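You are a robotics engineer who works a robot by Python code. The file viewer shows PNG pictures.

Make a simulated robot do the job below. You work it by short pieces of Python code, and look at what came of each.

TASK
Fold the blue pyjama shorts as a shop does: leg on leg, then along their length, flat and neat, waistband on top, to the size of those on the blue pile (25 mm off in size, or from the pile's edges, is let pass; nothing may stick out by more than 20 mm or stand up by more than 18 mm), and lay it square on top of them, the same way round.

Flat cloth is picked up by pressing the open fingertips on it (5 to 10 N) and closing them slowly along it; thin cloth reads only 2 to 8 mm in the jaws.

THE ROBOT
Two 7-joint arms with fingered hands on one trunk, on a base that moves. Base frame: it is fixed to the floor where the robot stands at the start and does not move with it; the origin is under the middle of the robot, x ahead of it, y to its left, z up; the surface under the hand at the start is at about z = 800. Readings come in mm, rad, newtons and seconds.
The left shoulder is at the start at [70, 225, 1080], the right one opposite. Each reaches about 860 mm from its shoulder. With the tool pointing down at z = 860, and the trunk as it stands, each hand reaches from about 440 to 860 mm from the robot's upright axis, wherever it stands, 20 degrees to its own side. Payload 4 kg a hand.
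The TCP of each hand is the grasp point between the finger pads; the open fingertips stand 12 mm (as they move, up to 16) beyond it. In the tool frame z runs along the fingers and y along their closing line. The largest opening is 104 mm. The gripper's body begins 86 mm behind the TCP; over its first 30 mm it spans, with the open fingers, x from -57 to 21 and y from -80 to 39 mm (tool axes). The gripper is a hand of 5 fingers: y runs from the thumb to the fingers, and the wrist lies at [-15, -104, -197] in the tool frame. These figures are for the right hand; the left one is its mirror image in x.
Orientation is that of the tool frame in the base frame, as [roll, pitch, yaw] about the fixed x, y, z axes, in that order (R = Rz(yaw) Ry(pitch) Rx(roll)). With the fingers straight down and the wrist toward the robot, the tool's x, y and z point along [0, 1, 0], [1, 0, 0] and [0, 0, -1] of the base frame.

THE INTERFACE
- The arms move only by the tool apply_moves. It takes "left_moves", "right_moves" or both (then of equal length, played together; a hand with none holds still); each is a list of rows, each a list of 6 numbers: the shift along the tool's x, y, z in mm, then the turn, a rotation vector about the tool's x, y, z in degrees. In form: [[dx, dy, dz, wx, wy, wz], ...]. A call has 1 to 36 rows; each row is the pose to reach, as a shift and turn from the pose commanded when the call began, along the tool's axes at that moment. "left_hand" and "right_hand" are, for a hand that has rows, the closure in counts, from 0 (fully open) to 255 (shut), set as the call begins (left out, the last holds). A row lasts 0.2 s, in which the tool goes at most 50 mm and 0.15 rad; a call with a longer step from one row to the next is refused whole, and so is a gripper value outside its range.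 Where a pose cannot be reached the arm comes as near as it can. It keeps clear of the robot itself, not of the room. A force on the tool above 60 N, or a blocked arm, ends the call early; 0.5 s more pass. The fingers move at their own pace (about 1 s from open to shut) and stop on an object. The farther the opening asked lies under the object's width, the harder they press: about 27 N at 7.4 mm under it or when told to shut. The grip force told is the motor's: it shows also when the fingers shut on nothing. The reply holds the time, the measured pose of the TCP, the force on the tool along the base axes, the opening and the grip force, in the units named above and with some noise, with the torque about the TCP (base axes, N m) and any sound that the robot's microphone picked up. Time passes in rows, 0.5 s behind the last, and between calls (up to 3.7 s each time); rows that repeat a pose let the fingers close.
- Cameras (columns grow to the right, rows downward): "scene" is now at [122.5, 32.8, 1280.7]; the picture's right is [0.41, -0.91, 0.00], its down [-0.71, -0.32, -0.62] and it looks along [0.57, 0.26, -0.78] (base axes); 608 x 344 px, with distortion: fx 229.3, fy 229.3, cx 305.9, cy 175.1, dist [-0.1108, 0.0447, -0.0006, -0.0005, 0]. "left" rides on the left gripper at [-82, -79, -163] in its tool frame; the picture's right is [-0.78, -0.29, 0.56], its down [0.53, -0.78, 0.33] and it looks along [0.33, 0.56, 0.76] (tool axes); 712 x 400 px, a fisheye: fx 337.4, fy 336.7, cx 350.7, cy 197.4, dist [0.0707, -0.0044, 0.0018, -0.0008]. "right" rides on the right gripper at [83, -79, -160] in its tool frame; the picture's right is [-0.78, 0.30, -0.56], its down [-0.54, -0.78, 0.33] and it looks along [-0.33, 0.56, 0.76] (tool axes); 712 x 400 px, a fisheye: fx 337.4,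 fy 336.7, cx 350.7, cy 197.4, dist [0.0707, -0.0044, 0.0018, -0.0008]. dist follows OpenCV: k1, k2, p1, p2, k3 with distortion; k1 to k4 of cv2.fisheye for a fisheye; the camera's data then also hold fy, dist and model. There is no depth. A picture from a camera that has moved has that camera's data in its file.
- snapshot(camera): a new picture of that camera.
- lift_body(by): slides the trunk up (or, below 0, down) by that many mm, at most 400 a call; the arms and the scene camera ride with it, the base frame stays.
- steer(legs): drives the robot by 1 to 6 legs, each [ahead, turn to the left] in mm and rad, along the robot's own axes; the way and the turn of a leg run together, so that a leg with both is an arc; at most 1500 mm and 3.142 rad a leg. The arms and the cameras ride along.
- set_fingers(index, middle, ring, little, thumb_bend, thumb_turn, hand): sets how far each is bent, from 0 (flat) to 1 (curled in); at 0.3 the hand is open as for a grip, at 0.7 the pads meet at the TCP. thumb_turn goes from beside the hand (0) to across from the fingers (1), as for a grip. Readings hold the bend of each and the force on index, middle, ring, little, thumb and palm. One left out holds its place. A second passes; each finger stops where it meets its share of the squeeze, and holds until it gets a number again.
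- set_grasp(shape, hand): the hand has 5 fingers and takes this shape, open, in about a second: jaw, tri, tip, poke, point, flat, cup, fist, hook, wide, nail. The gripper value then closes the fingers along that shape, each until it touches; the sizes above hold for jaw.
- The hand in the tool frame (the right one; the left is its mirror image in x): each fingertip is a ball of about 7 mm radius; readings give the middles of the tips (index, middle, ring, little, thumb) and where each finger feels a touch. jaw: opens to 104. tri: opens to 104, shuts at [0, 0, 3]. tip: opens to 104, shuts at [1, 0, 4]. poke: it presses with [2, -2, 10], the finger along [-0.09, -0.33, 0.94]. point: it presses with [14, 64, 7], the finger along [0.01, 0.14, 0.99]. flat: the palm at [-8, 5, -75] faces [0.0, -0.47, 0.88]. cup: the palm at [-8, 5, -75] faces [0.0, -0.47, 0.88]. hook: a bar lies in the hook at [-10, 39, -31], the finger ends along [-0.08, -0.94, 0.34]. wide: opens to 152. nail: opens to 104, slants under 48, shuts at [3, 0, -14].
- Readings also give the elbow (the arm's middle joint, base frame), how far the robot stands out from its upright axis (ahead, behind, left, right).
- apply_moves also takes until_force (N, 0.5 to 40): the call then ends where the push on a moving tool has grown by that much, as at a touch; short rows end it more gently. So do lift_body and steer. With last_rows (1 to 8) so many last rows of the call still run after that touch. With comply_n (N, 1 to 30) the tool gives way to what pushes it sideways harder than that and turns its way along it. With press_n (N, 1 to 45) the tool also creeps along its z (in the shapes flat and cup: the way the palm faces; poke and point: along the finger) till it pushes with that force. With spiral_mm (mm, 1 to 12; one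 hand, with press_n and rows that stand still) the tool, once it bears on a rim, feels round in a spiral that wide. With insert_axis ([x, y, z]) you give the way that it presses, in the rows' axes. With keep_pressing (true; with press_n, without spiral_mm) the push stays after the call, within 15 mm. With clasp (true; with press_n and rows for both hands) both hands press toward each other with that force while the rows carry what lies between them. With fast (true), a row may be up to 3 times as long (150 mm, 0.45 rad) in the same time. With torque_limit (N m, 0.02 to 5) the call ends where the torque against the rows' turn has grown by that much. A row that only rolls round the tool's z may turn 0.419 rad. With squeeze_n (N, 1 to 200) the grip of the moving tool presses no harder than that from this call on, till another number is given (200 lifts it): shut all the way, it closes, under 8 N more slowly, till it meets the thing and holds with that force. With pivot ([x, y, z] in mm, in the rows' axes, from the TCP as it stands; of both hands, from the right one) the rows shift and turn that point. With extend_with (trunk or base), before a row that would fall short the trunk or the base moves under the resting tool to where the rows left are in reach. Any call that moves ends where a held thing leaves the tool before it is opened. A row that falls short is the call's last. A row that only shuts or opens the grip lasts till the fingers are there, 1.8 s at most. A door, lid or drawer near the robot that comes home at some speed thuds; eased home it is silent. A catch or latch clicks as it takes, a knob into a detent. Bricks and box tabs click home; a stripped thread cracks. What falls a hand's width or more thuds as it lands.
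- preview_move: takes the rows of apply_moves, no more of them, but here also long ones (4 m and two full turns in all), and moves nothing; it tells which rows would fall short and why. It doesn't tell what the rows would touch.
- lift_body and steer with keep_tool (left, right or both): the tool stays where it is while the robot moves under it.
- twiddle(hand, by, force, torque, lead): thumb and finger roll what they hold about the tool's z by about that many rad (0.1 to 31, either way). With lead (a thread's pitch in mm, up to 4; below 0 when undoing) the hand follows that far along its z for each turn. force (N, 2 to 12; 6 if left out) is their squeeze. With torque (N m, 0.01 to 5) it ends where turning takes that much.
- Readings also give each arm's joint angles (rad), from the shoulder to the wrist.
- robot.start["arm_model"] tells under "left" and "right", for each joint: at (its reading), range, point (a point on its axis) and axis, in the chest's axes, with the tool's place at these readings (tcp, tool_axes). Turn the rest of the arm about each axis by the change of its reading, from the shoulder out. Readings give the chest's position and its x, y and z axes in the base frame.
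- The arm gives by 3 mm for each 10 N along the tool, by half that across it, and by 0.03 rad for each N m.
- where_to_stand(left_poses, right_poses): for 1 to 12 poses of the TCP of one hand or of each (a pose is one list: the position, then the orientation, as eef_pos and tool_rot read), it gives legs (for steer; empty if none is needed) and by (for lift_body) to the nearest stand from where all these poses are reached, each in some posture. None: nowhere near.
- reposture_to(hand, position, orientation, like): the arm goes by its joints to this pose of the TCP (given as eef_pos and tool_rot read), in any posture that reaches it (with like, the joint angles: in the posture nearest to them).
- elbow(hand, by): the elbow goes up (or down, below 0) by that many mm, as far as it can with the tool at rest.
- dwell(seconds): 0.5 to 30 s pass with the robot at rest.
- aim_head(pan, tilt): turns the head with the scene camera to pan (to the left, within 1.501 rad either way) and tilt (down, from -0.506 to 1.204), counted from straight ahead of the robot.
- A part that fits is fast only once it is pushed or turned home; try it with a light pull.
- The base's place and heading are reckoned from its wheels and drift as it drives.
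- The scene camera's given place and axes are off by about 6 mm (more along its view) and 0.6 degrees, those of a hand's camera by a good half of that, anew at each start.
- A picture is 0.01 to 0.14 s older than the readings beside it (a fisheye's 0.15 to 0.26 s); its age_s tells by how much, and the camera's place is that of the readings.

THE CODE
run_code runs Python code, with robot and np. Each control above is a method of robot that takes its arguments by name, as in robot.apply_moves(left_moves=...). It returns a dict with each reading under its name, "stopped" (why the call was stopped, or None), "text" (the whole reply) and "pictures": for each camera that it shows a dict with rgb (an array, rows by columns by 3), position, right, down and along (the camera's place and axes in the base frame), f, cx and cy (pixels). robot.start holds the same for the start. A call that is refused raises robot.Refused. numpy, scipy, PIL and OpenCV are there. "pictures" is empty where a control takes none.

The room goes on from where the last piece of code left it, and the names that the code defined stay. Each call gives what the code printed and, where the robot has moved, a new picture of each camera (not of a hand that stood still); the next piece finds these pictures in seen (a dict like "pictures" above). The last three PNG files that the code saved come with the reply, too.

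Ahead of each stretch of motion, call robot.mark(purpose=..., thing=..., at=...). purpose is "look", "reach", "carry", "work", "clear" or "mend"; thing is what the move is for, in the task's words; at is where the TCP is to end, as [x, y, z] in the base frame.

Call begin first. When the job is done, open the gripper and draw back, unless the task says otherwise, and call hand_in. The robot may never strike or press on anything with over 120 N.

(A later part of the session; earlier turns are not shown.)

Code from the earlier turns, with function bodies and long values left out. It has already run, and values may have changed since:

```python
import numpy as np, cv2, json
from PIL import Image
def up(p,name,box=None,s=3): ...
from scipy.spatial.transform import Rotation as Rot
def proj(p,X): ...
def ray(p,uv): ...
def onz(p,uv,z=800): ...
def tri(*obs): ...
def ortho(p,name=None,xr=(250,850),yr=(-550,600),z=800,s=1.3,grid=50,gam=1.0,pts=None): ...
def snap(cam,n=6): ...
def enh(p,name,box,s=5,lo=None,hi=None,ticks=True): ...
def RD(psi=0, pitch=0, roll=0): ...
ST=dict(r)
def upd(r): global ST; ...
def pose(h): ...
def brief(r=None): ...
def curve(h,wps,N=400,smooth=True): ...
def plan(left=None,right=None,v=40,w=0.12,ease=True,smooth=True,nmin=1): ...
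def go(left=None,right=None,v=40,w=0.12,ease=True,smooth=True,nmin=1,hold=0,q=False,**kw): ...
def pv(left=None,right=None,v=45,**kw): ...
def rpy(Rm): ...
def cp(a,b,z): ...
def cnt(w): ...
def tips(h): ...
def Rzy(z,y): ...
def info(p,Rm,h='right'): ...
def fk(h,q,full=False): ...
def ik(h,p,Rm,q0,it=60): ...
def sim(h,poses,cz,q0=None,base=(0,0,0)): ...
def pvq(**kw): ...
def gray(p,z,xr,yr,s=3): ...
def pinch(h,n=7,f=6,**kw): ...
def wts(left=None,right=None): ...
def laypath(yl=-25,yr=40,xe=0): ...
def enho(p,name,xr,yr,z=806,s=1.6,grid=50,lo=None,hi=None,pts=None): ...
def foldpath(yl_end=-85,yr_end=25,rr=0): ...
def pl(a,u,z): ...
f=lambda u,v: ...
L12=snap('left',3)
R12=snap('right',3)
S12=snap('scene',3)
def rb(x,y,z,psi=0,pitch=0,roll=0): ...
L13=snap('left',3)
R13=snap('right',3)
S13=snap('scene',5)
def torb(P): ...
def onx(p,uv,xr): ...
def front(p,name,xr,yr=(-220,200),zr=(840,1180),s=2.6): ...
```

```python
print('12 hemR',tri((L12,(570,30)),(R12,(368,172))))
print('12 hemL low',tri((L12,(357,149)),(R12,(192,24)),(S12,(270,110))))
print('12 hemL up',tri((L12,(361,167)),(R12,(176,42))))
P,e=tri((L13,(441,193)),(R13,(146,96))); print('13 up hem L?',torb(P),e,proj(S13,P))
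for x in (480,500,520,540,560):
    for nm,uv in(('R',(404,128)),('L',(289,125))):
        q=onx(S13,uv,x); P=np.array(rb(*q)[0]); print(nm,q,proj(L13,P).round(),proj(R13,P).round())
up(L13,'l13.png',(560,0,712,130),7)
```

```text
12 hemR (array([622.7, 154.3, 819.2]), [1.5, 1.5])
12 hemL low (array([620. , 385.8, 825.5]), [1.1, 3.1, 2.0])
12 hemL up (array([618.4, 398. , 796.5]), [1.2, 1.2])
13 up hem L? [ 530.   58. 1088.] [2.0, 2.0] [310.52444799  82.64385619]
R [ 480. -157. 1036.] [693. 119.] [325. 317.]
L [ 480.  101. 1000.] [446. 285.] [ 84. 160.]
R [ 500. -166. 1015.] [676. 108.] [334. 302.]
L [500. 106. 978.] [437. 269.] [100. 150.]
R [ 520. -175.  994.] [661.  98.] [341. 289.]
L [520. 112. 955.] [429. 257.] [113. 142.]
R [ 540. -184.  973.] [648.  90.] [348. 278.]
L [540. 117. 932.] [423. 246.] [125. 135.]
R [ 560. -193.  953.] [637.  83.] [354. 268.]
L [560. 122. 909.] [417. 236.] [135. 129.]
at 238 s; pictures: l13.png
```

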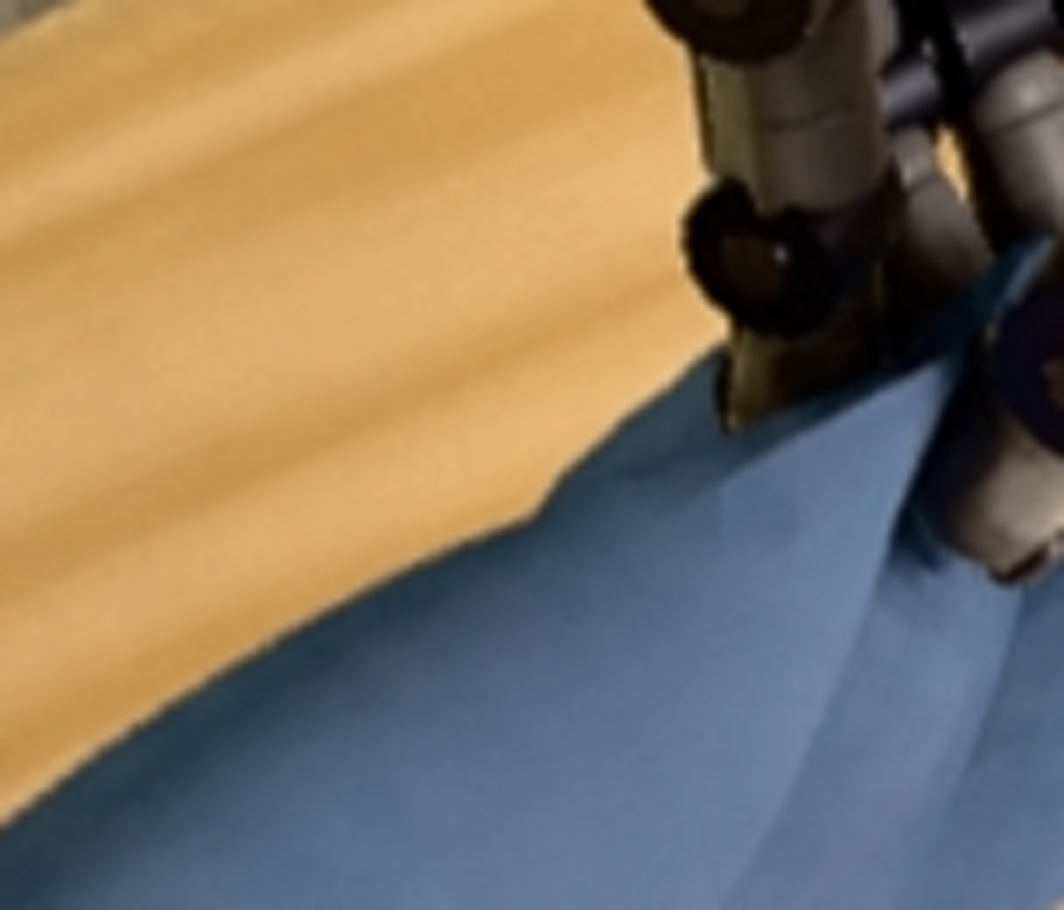

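```python
robot.mark(purpose="mend",thing="blue pyjama shorts",at=rb(490,116,925)[0])
Lw=[rb(497,116,1062,0,-8,-3),rb(525,116,1030,0,-4,-3),rb(535,116,1003,0,4,-3),rb(512,116,965,0,8,-3),rb(490,116,925,0,6,-3)]
Rw=[rb(497,-115,1062,5,-8,5),rb(525,-115,1030,5,-4,5),rb(535,-115,1000,5,4,5),rb(512,-115,958,5,8,5),rb(490,-115,920,5,6,5)]
r=go(left=Lw,right=Rw,v=15)
L14=snap('left',2); R14=snap('right',2); S14=snap('scene',3)
up(L14,'l14.png',(0,0,712,400),2)
up(R14,'r14.png',(0,0,712,400),2)
up(S14,'s14.png',(150,50,450,280),4)
```

```text
t 242.3 stopped None
left [445.8, 234.2, 925.5] [3.035, 0.055, 1.813] F [-0.7, -0.4, 1.1] w 0.0 g 26.4 ff [0.0, 0.0, 0.0, 0.1, 0.0, 0.1] elb [167.0, 500.1, 1094.0]
right [501.3, 9.1, 919.8] [3.035, -0.087, 1.91] F [1.1, 1.7, -1.7] w 0.0 g 27.1 ff [0.0, 0.1, 0.0, 0.0, 0.1, 0.0] elb [378.0, -372.0, 1099.0]
["left joints allow a turn about the tool's z of: [4.189, -1.571]", "right joints allow a turn about the tool's z of: [5.236, -0.873]"]
at 242 s; pictures: scene, right, left, l14.png, r14.png, s14.png
```

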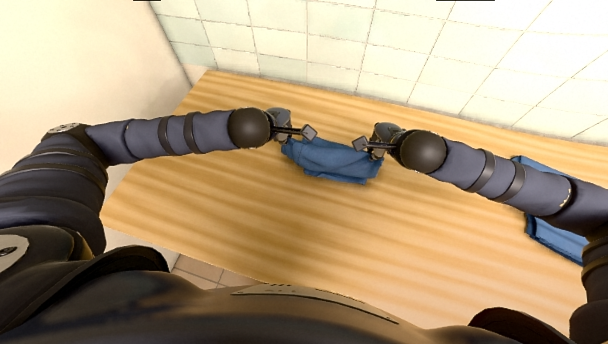

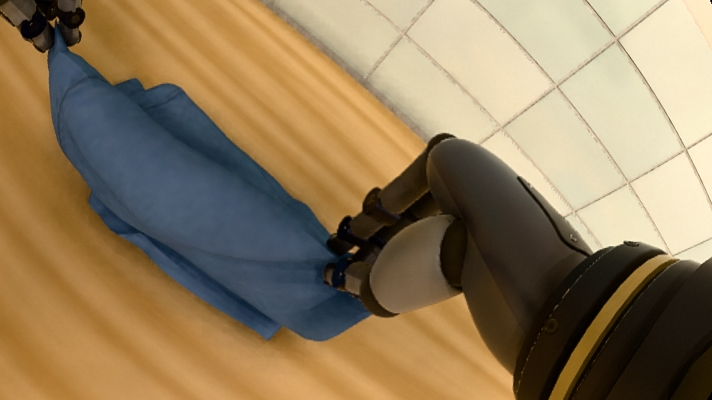

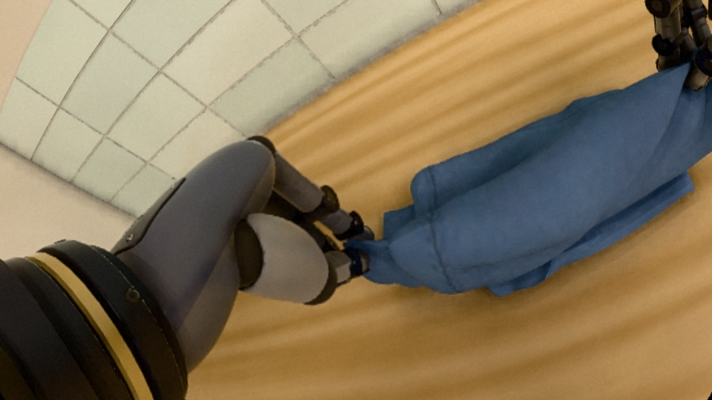

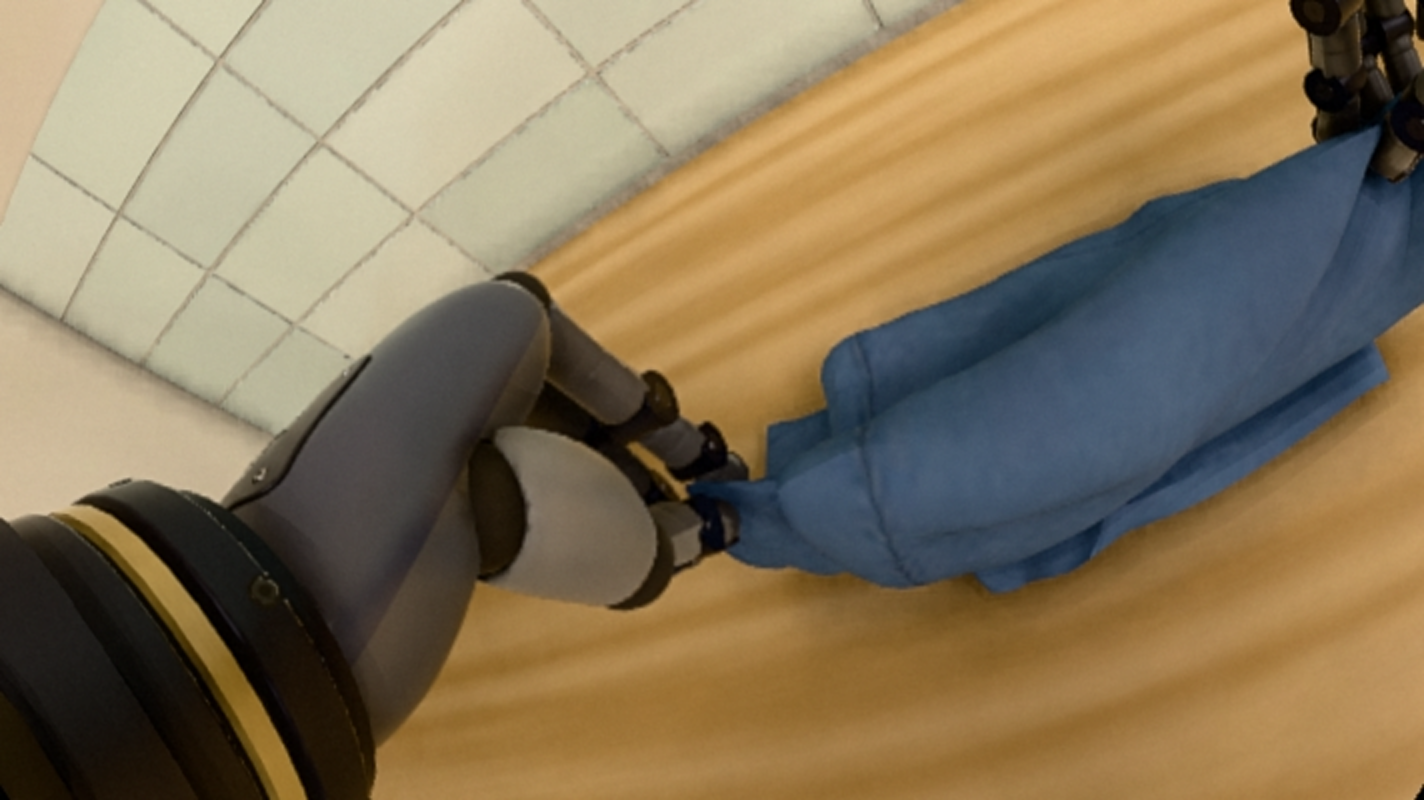

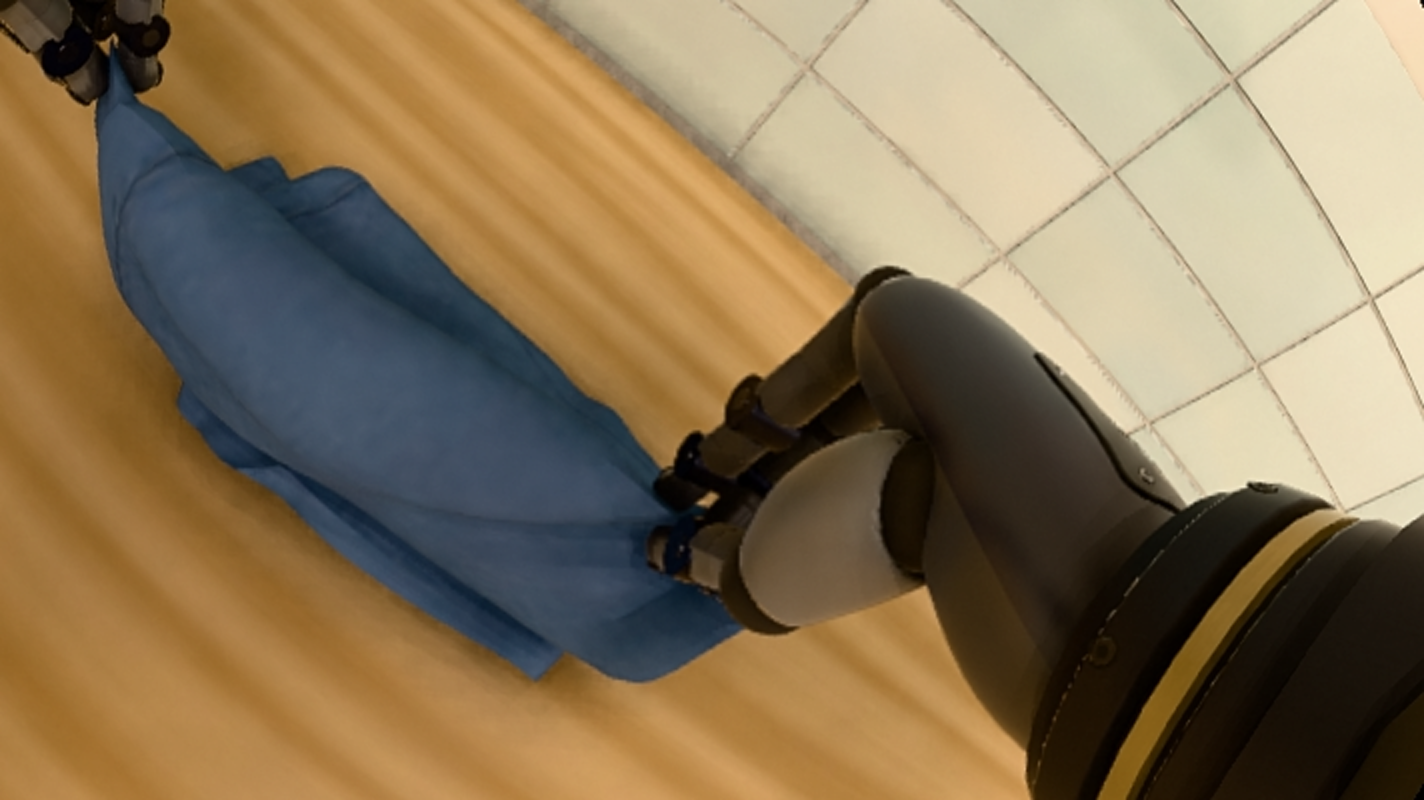

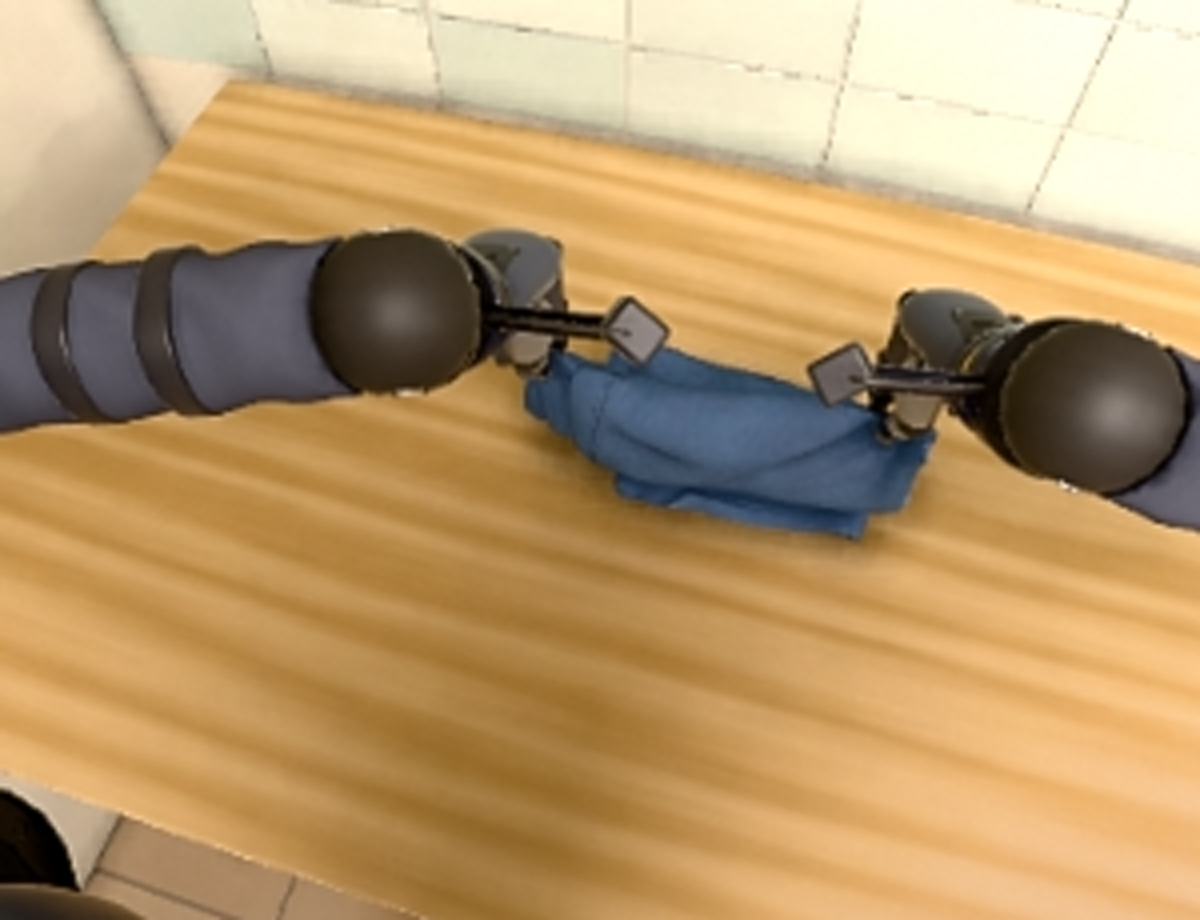

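```python
for nm,obs in (('waistR',((L14,(694,188)),(R14,(270,340)),(S14,(150+860/4,50+540/4)))),('waistL',((L14,(497,296)),(R14,(89,201)),(S14,(150+620/4,50+495/4)))),('low hem L',((L14,(384,213)),(R14,(136,78)))),('up bulge seam',((L14,(430,166)),(R14,(181,87))))):
    P,e=tri(*obs); print(nm,torb(P),e)
enh(L14,'l14.png',(340,40,712,320),3.6)
enh(R14,'r14.png',(20,10,400,360),3.2)
```

```text
waistR [ 453. -122.  808.] [1.6, 2.6, 2.1]
waistL [466.  60. 807.] [2.1, 3.1, 2.0]
low hem L [586. 118. 820.] [1.6, 1.6]
up bulge seam [565.  53. 870.] [2.1, 2.1]
at 242 s; pictures: l14.png, r14.png
```

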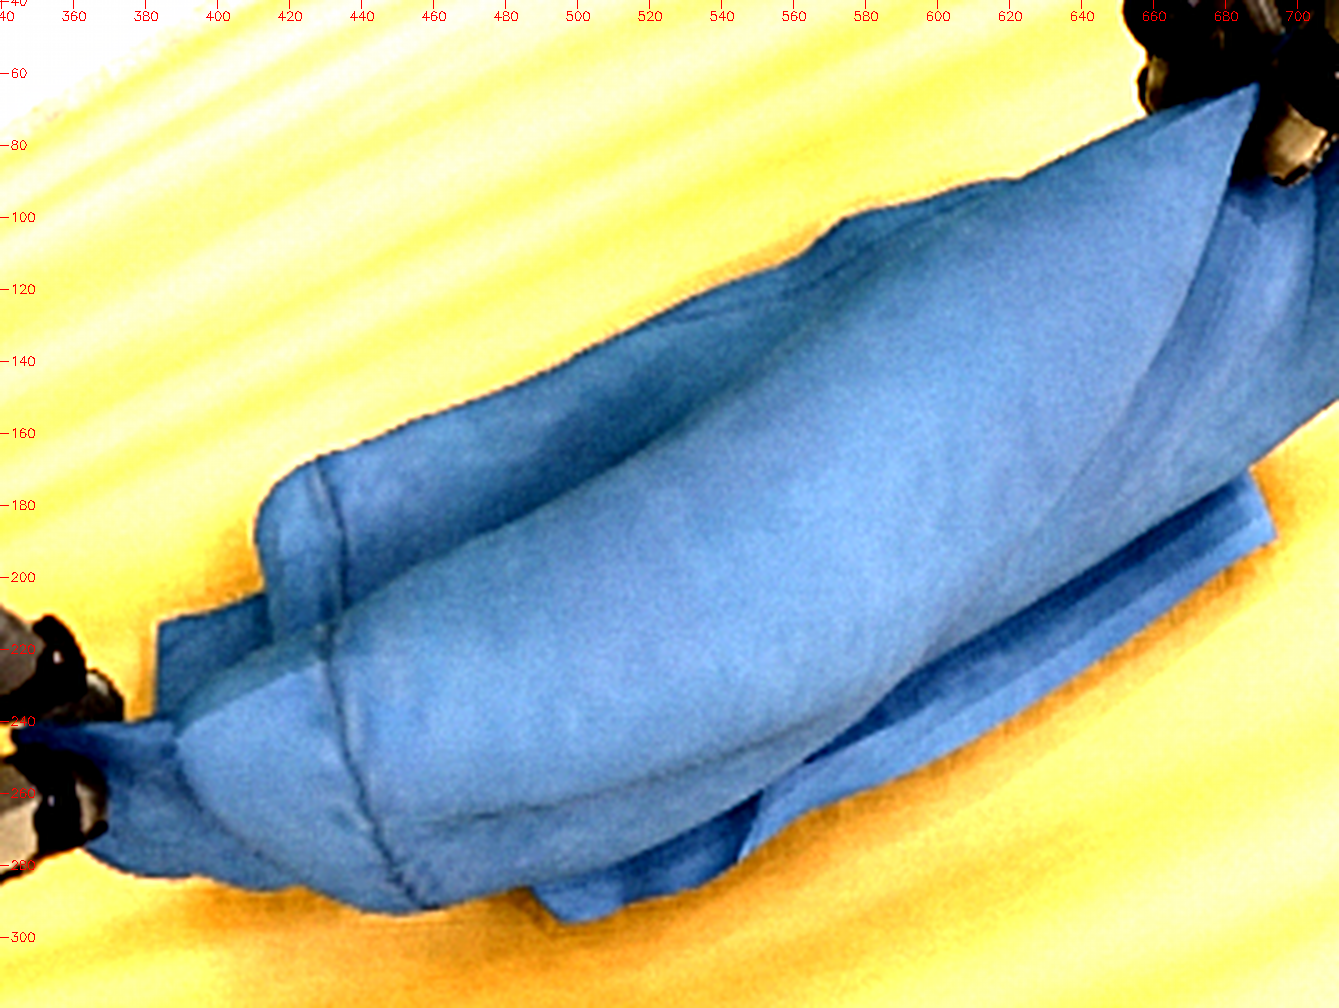

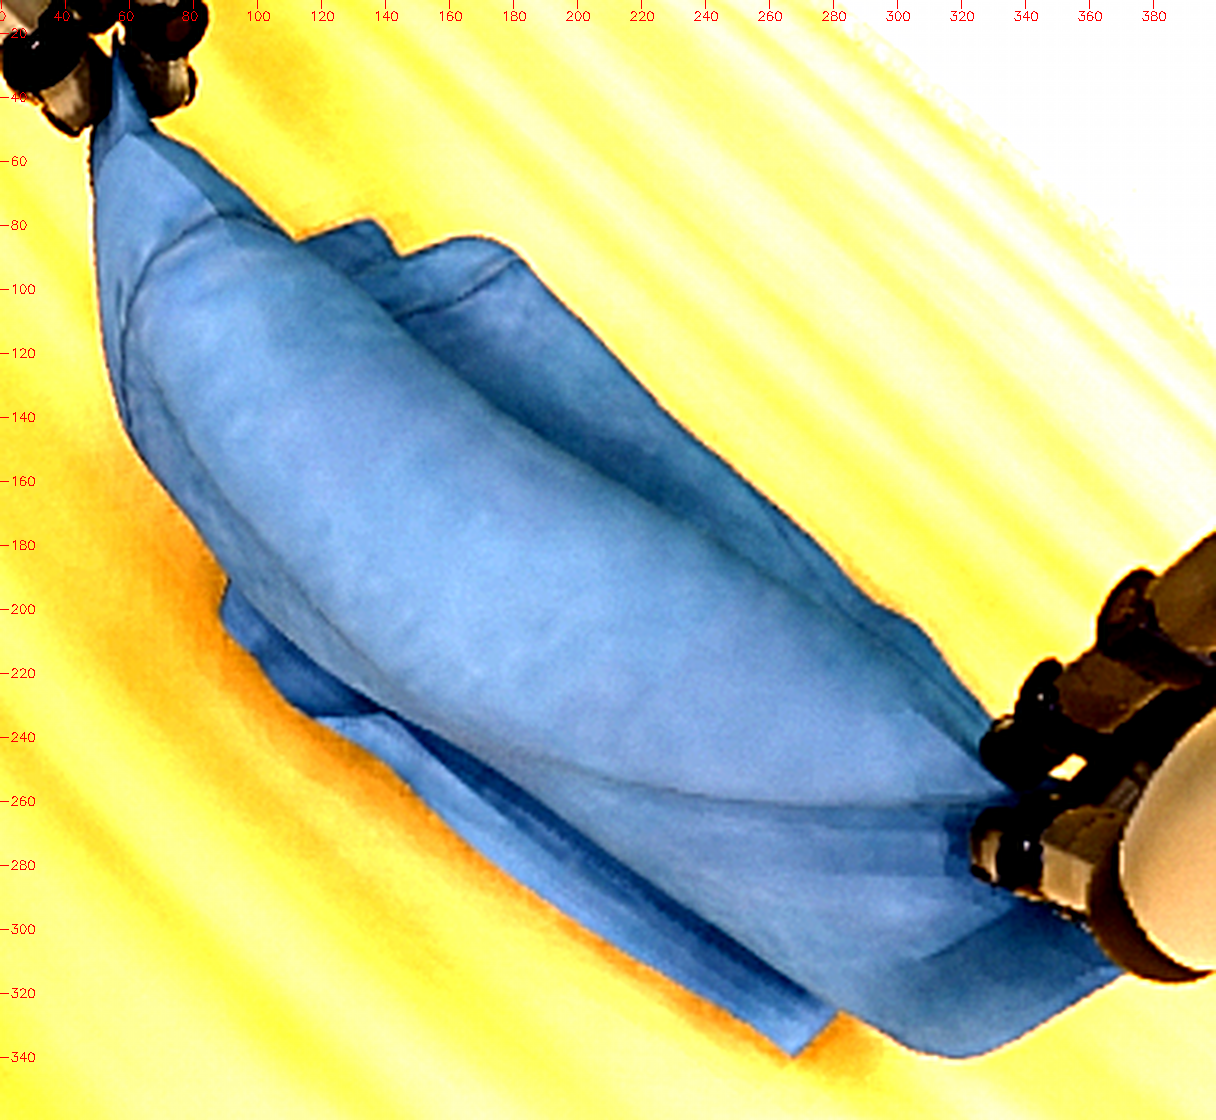

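```python
robot.mark(purpose="carry",thing="blue pyjama shorts",at=rb(490,117,1135)[0])
Lw=[rb(510,116,1000,0,0,-3),rb(500,117,1080,0,-5,-3),rb(490,117,1135,0,-8,-3)]
Rw=[rb(510,-115,995,5,0,5),rb(500,-116,1080,5,-5,5),rb(490,-116,1135,5,-8,5)]
r=go(left=Lw,right=Rw,v=22)
r=upd(robot.aim_head(pan=0.0,tilt=1.0))
L15=snap('left',2); R15=snap('right',2); S15=snap('scene',3)
up(L15,'l15.png',(0,0,712,400),2)
up(R15,'r15.png',(0,0,712,400),2)
front(S15,'f.png',lambda z:440+(z-890)*0.17)
```

```text
t 245.0 stopped None
left [447.0, 234.7, 1134.4] [-2.991, 0.048, 1.816] F [0.4, -0.7, -1.2] w 0.0 g 26.7 ff [0.0, 0.0, 0.0, 0.0, 0.0, 0.1] elb [228.0, 488.0, 1219.0]
right [502.3, 9.5, 1135.1] [-2.998, -0.085, 1.892] F [-1.4, 1.7, -3.7] w 0.0 g 27.1 ff [0.0, 0.0, 0.0, 0.1, 0.0, 0.1] elb [427.0, -328.0, 1215.0]
["left joints allow a turn about the tool's z of: [3.491, -2.443]", "right joints allow a turn about the tool's z of: [5.585, -0.873]"]
at 247 s; pictures: scene, right, left, l15.png, r15.png, f.png
```

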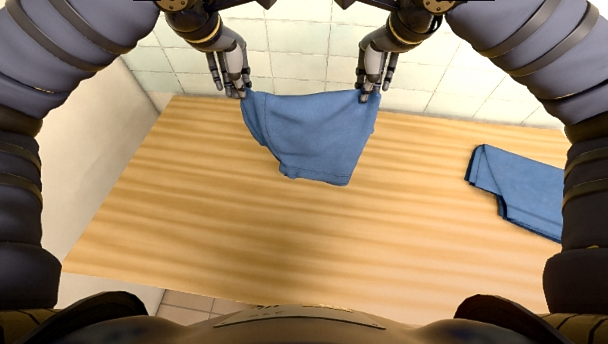

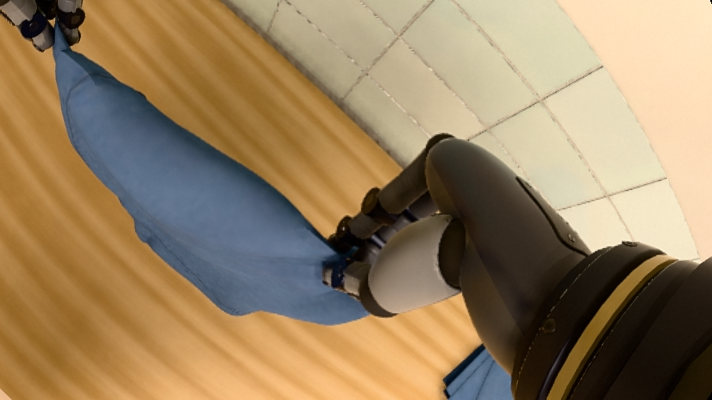

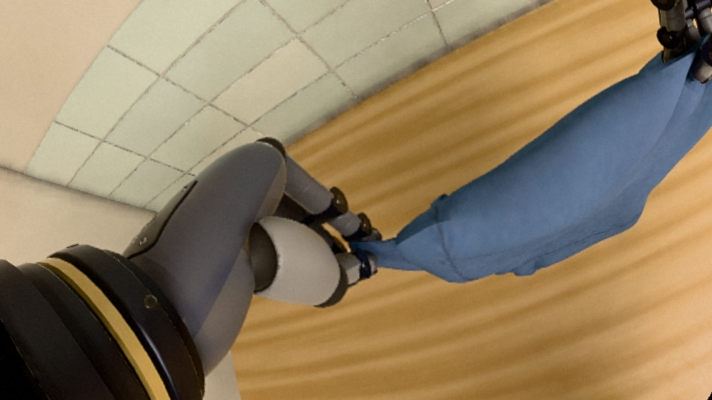

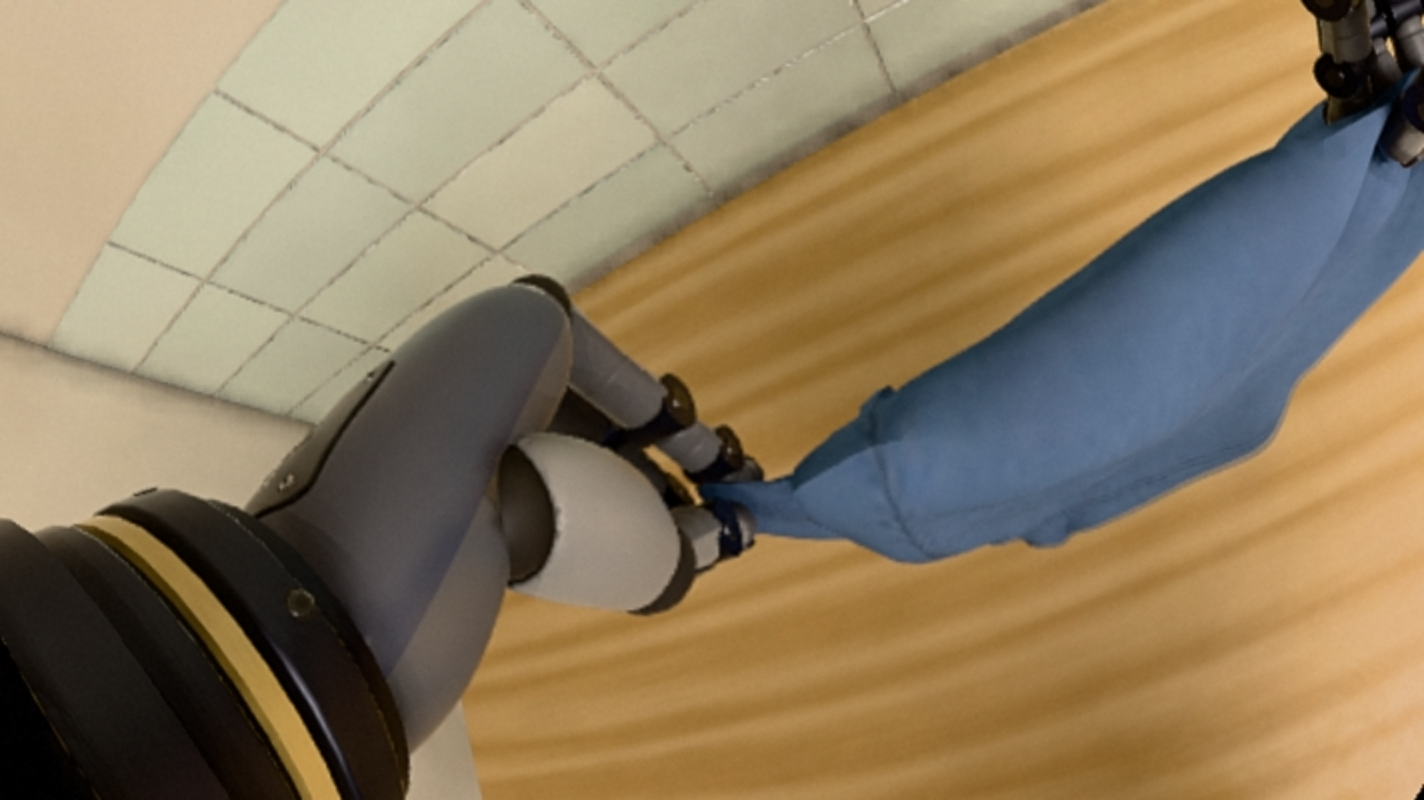

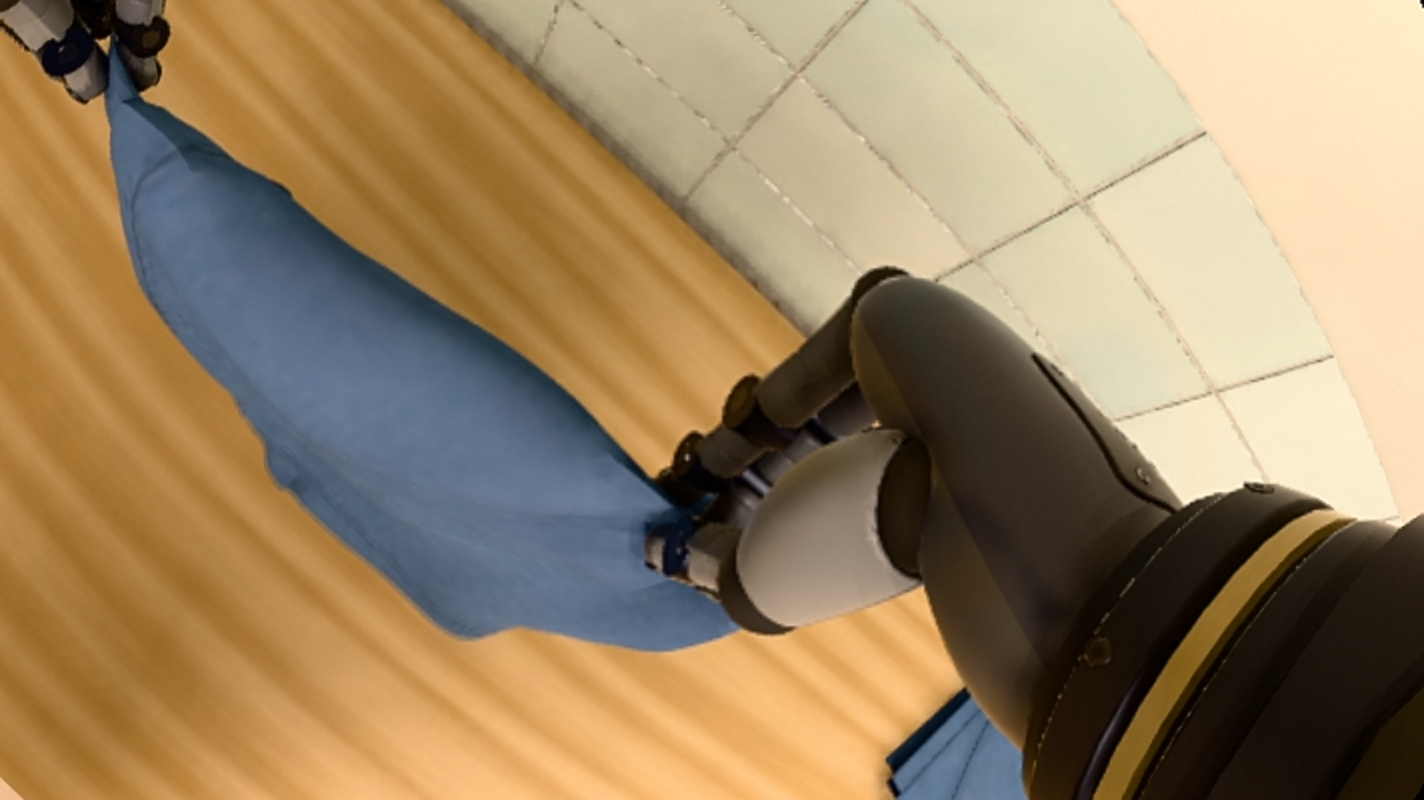

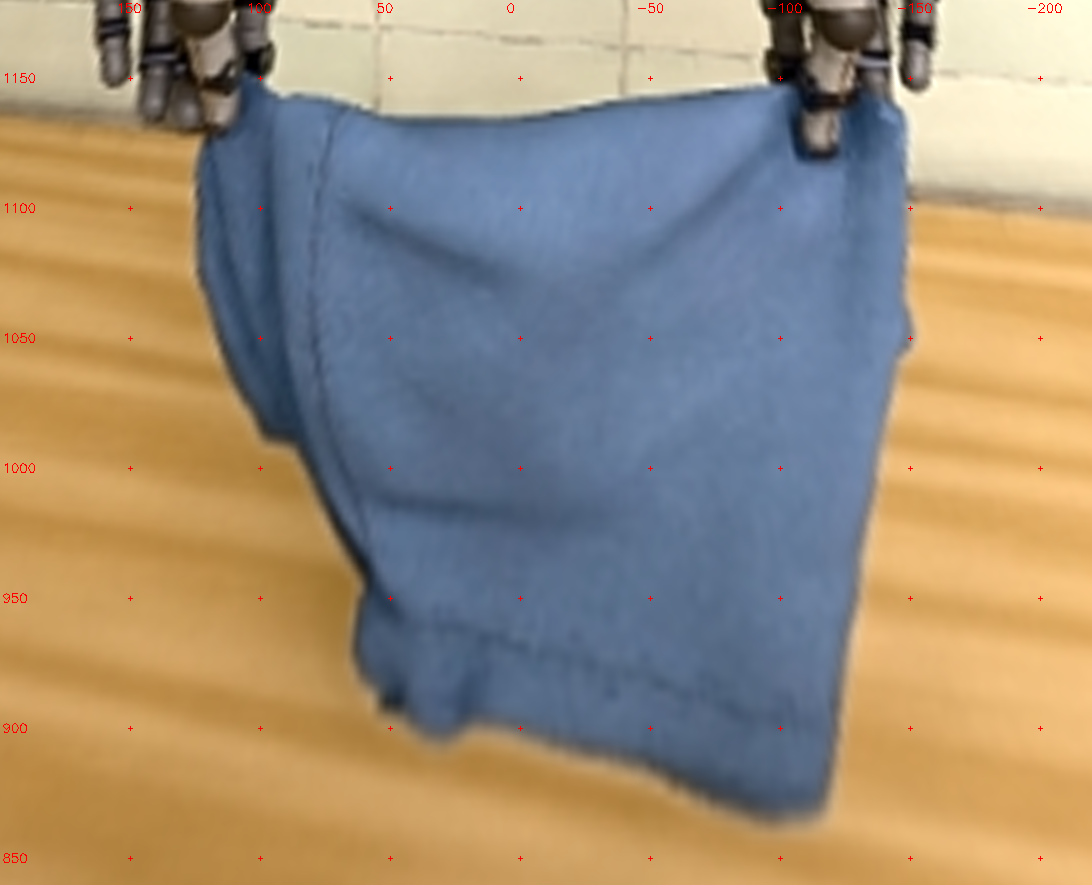

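```python
from scipy.optimize import fsolve
def drive(p,legs):
    x,y,th=p
    for d,a in legs:
        ch=d if abs(a)<1e-6 else d*np.sin(a/2)/(a/2)
        x+=ch*np.cos(th+a/2); y+=ch*np.sin(th+a/2); th+=a
    return np.array([x,y,th])
p0=ST['robot x, y, heading']; goal=np.array([38,-424,np.radians(-12)])
sol=fsolve(lambda v:drive(p0,[[-100,v[0]],[v[1],0],[110,v[2]]])-goal,[-1.6,400,1.2]); print(sol,drive(p0,[[-100,sol[0]]]))
robot.mark(purpose="carry",thing="blue pyjama shorts",at=[517,-526,1135])
r=upd(robot.steer(legs=[[-100,round(float(sol[0]),3)]])); brief(r); print(ST['robot x, y, heading'])
```

```text
[ -1.70874262 403.52388989   1.25530311] [-73.63199572  53.69418393  -1.46474262]
t 251.6 stopped None
left [101.2, -423.5, 1134.7] [-2.993, 0.048, 0.114] F [-0.3, 1.1, -0.9] w 0.0 g 27.3 ff [0.0, 0.0, 0.1, 0.1, 0.1, 0.0] elb [380.0, -239.0, 1219.0]
right [-130.3, -449.0, 1135.3] [-2.998, -0.088, 0.192] F [1.3, 2.8, -1.8] w 0.0 g 27.3 ff [0.0, 0.0, 0.0, 0.1, 0.1, 0.0] elb [-456.0, -329.0, 1215.0]
[-75.1, 49.8, -1.462]
at 252 s; pictures: scene, right, left
```

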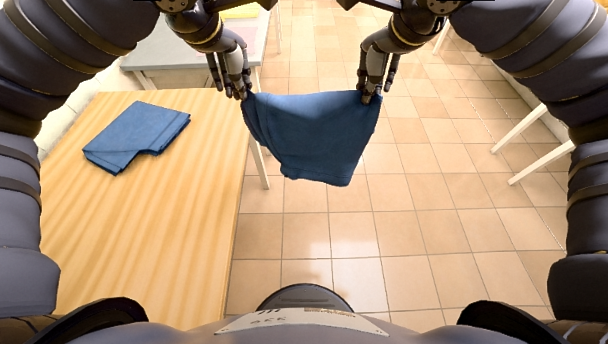

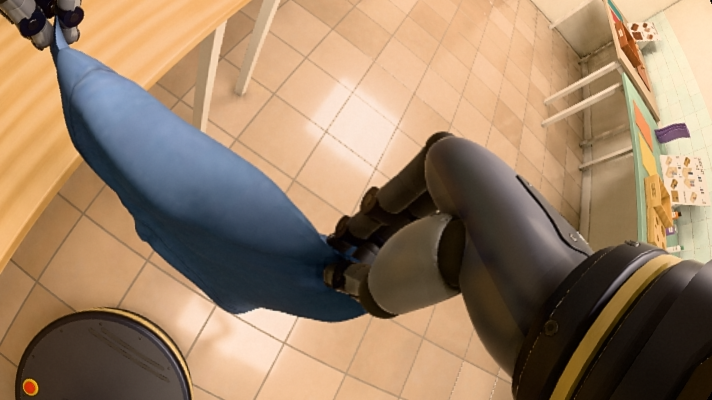

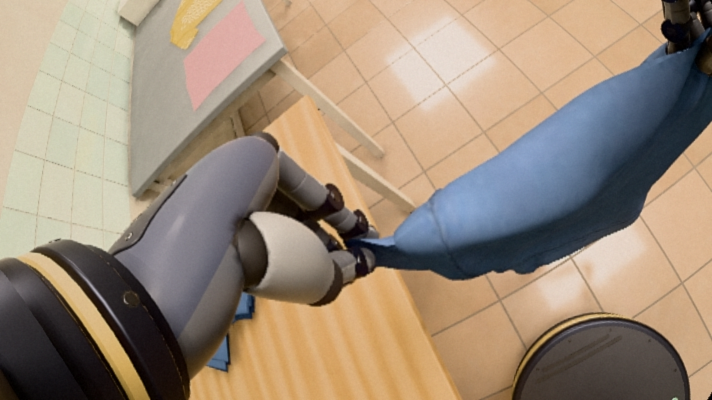

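```python
S16=snap('scene',6); L16=snap('left',2)
print('leg',onz(S16,(266,188),0))
enh(S16,'p16.png',(70,90,205,185),8)
p0=ST['robot x, y, heading']
sol=fsolve(lambda v:drive(p0,[[v[0],v[1]],[110,v[2]]])-goal,[400,0,1.2]); print(sol)
leg=np.array(onz(S16,(266,188),0)).ravel()[:2]; print(np.linalg.norm(leg-goal[:2]))
if np.linalg.norm(leg-goal[:2])>380:
    r=upd(robot.steer(legs=[[round(float(sol[0])),round(float(sol[1]),3)],[110,round(float(sol[2]),3)]])); brief(r); print(ST['robot x, y, heading'])
```

```text
leg [ 307.08159837 -831.7393878     0.        ]
[3.99924302e+02 2.59259992e-03 1.24996789e+00]
488.5246308462315
t 259.8 stopped None
left [541.8, -426.3, 1135.4] [-2.993, 0.048, 1.329] F [-2.7, -0.2, -1.9] w 0.0 g 26.6 ff [0.0, 0.1, 0.0, 0.0, 0.0, 0.1] elb [466.0, -100.0, 1219.0]
right [484.9, -652.4, 1135.6] [-2.998, -0.088, 1.406] F [-0.3, 2.6, -1.9] w 0.0 g 27.2 ff [0.0, 0.0, 0.1, 0.1, 0.0, 0.1] elb [260.0, -915.0, 1215.0]
[38.5, -423.4, -0.247]
at 260 s; pictures: scene, right, left, p16.png
```

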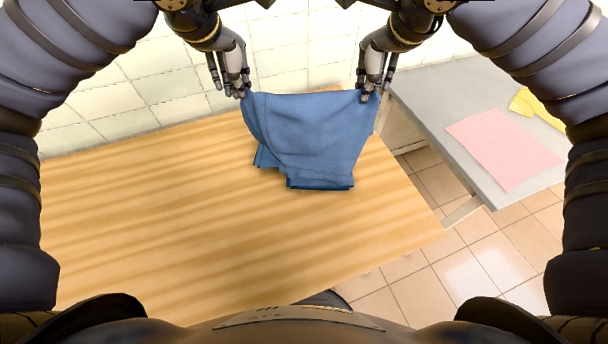

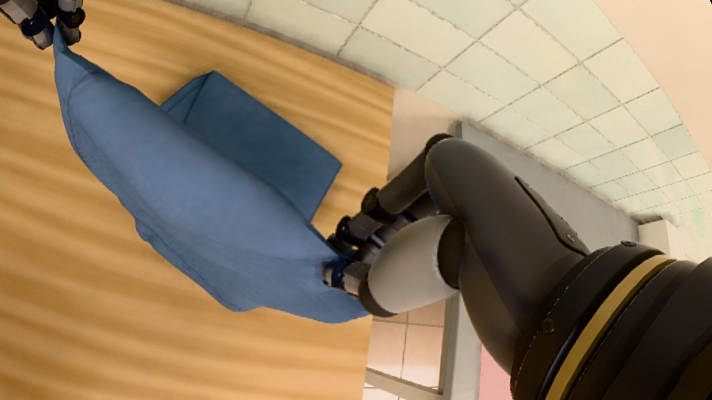

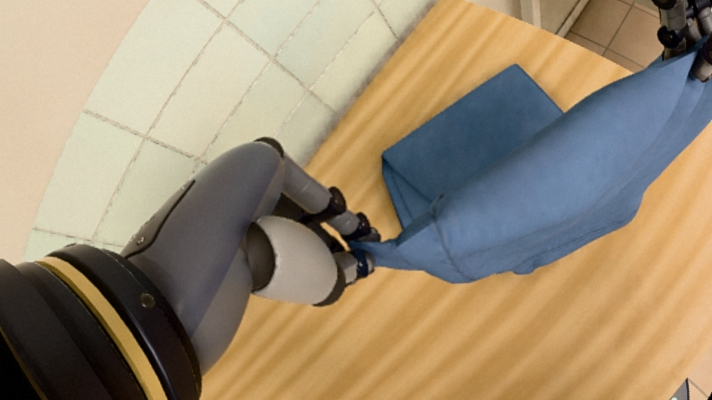

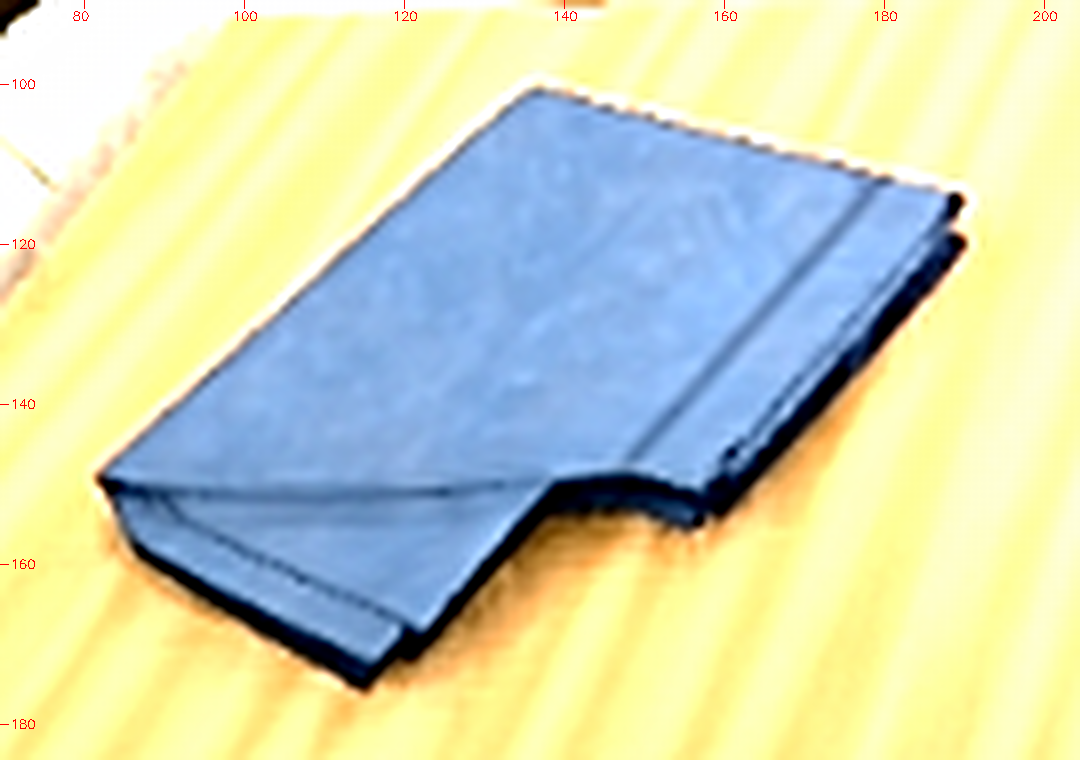

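```python
S17=snap('scene',6); L17=snap('left',4); R17=snap('right',4)
enh(L17,'l17.png',(365,50,585,240),5)
enh(R17,'r17.png',(150,55,360,235),5)
enh(S17,'s17.png',(235,80,395,205),7)
```

```text
at 263 s; pictures: l17.png, r17.png, s17.png
```

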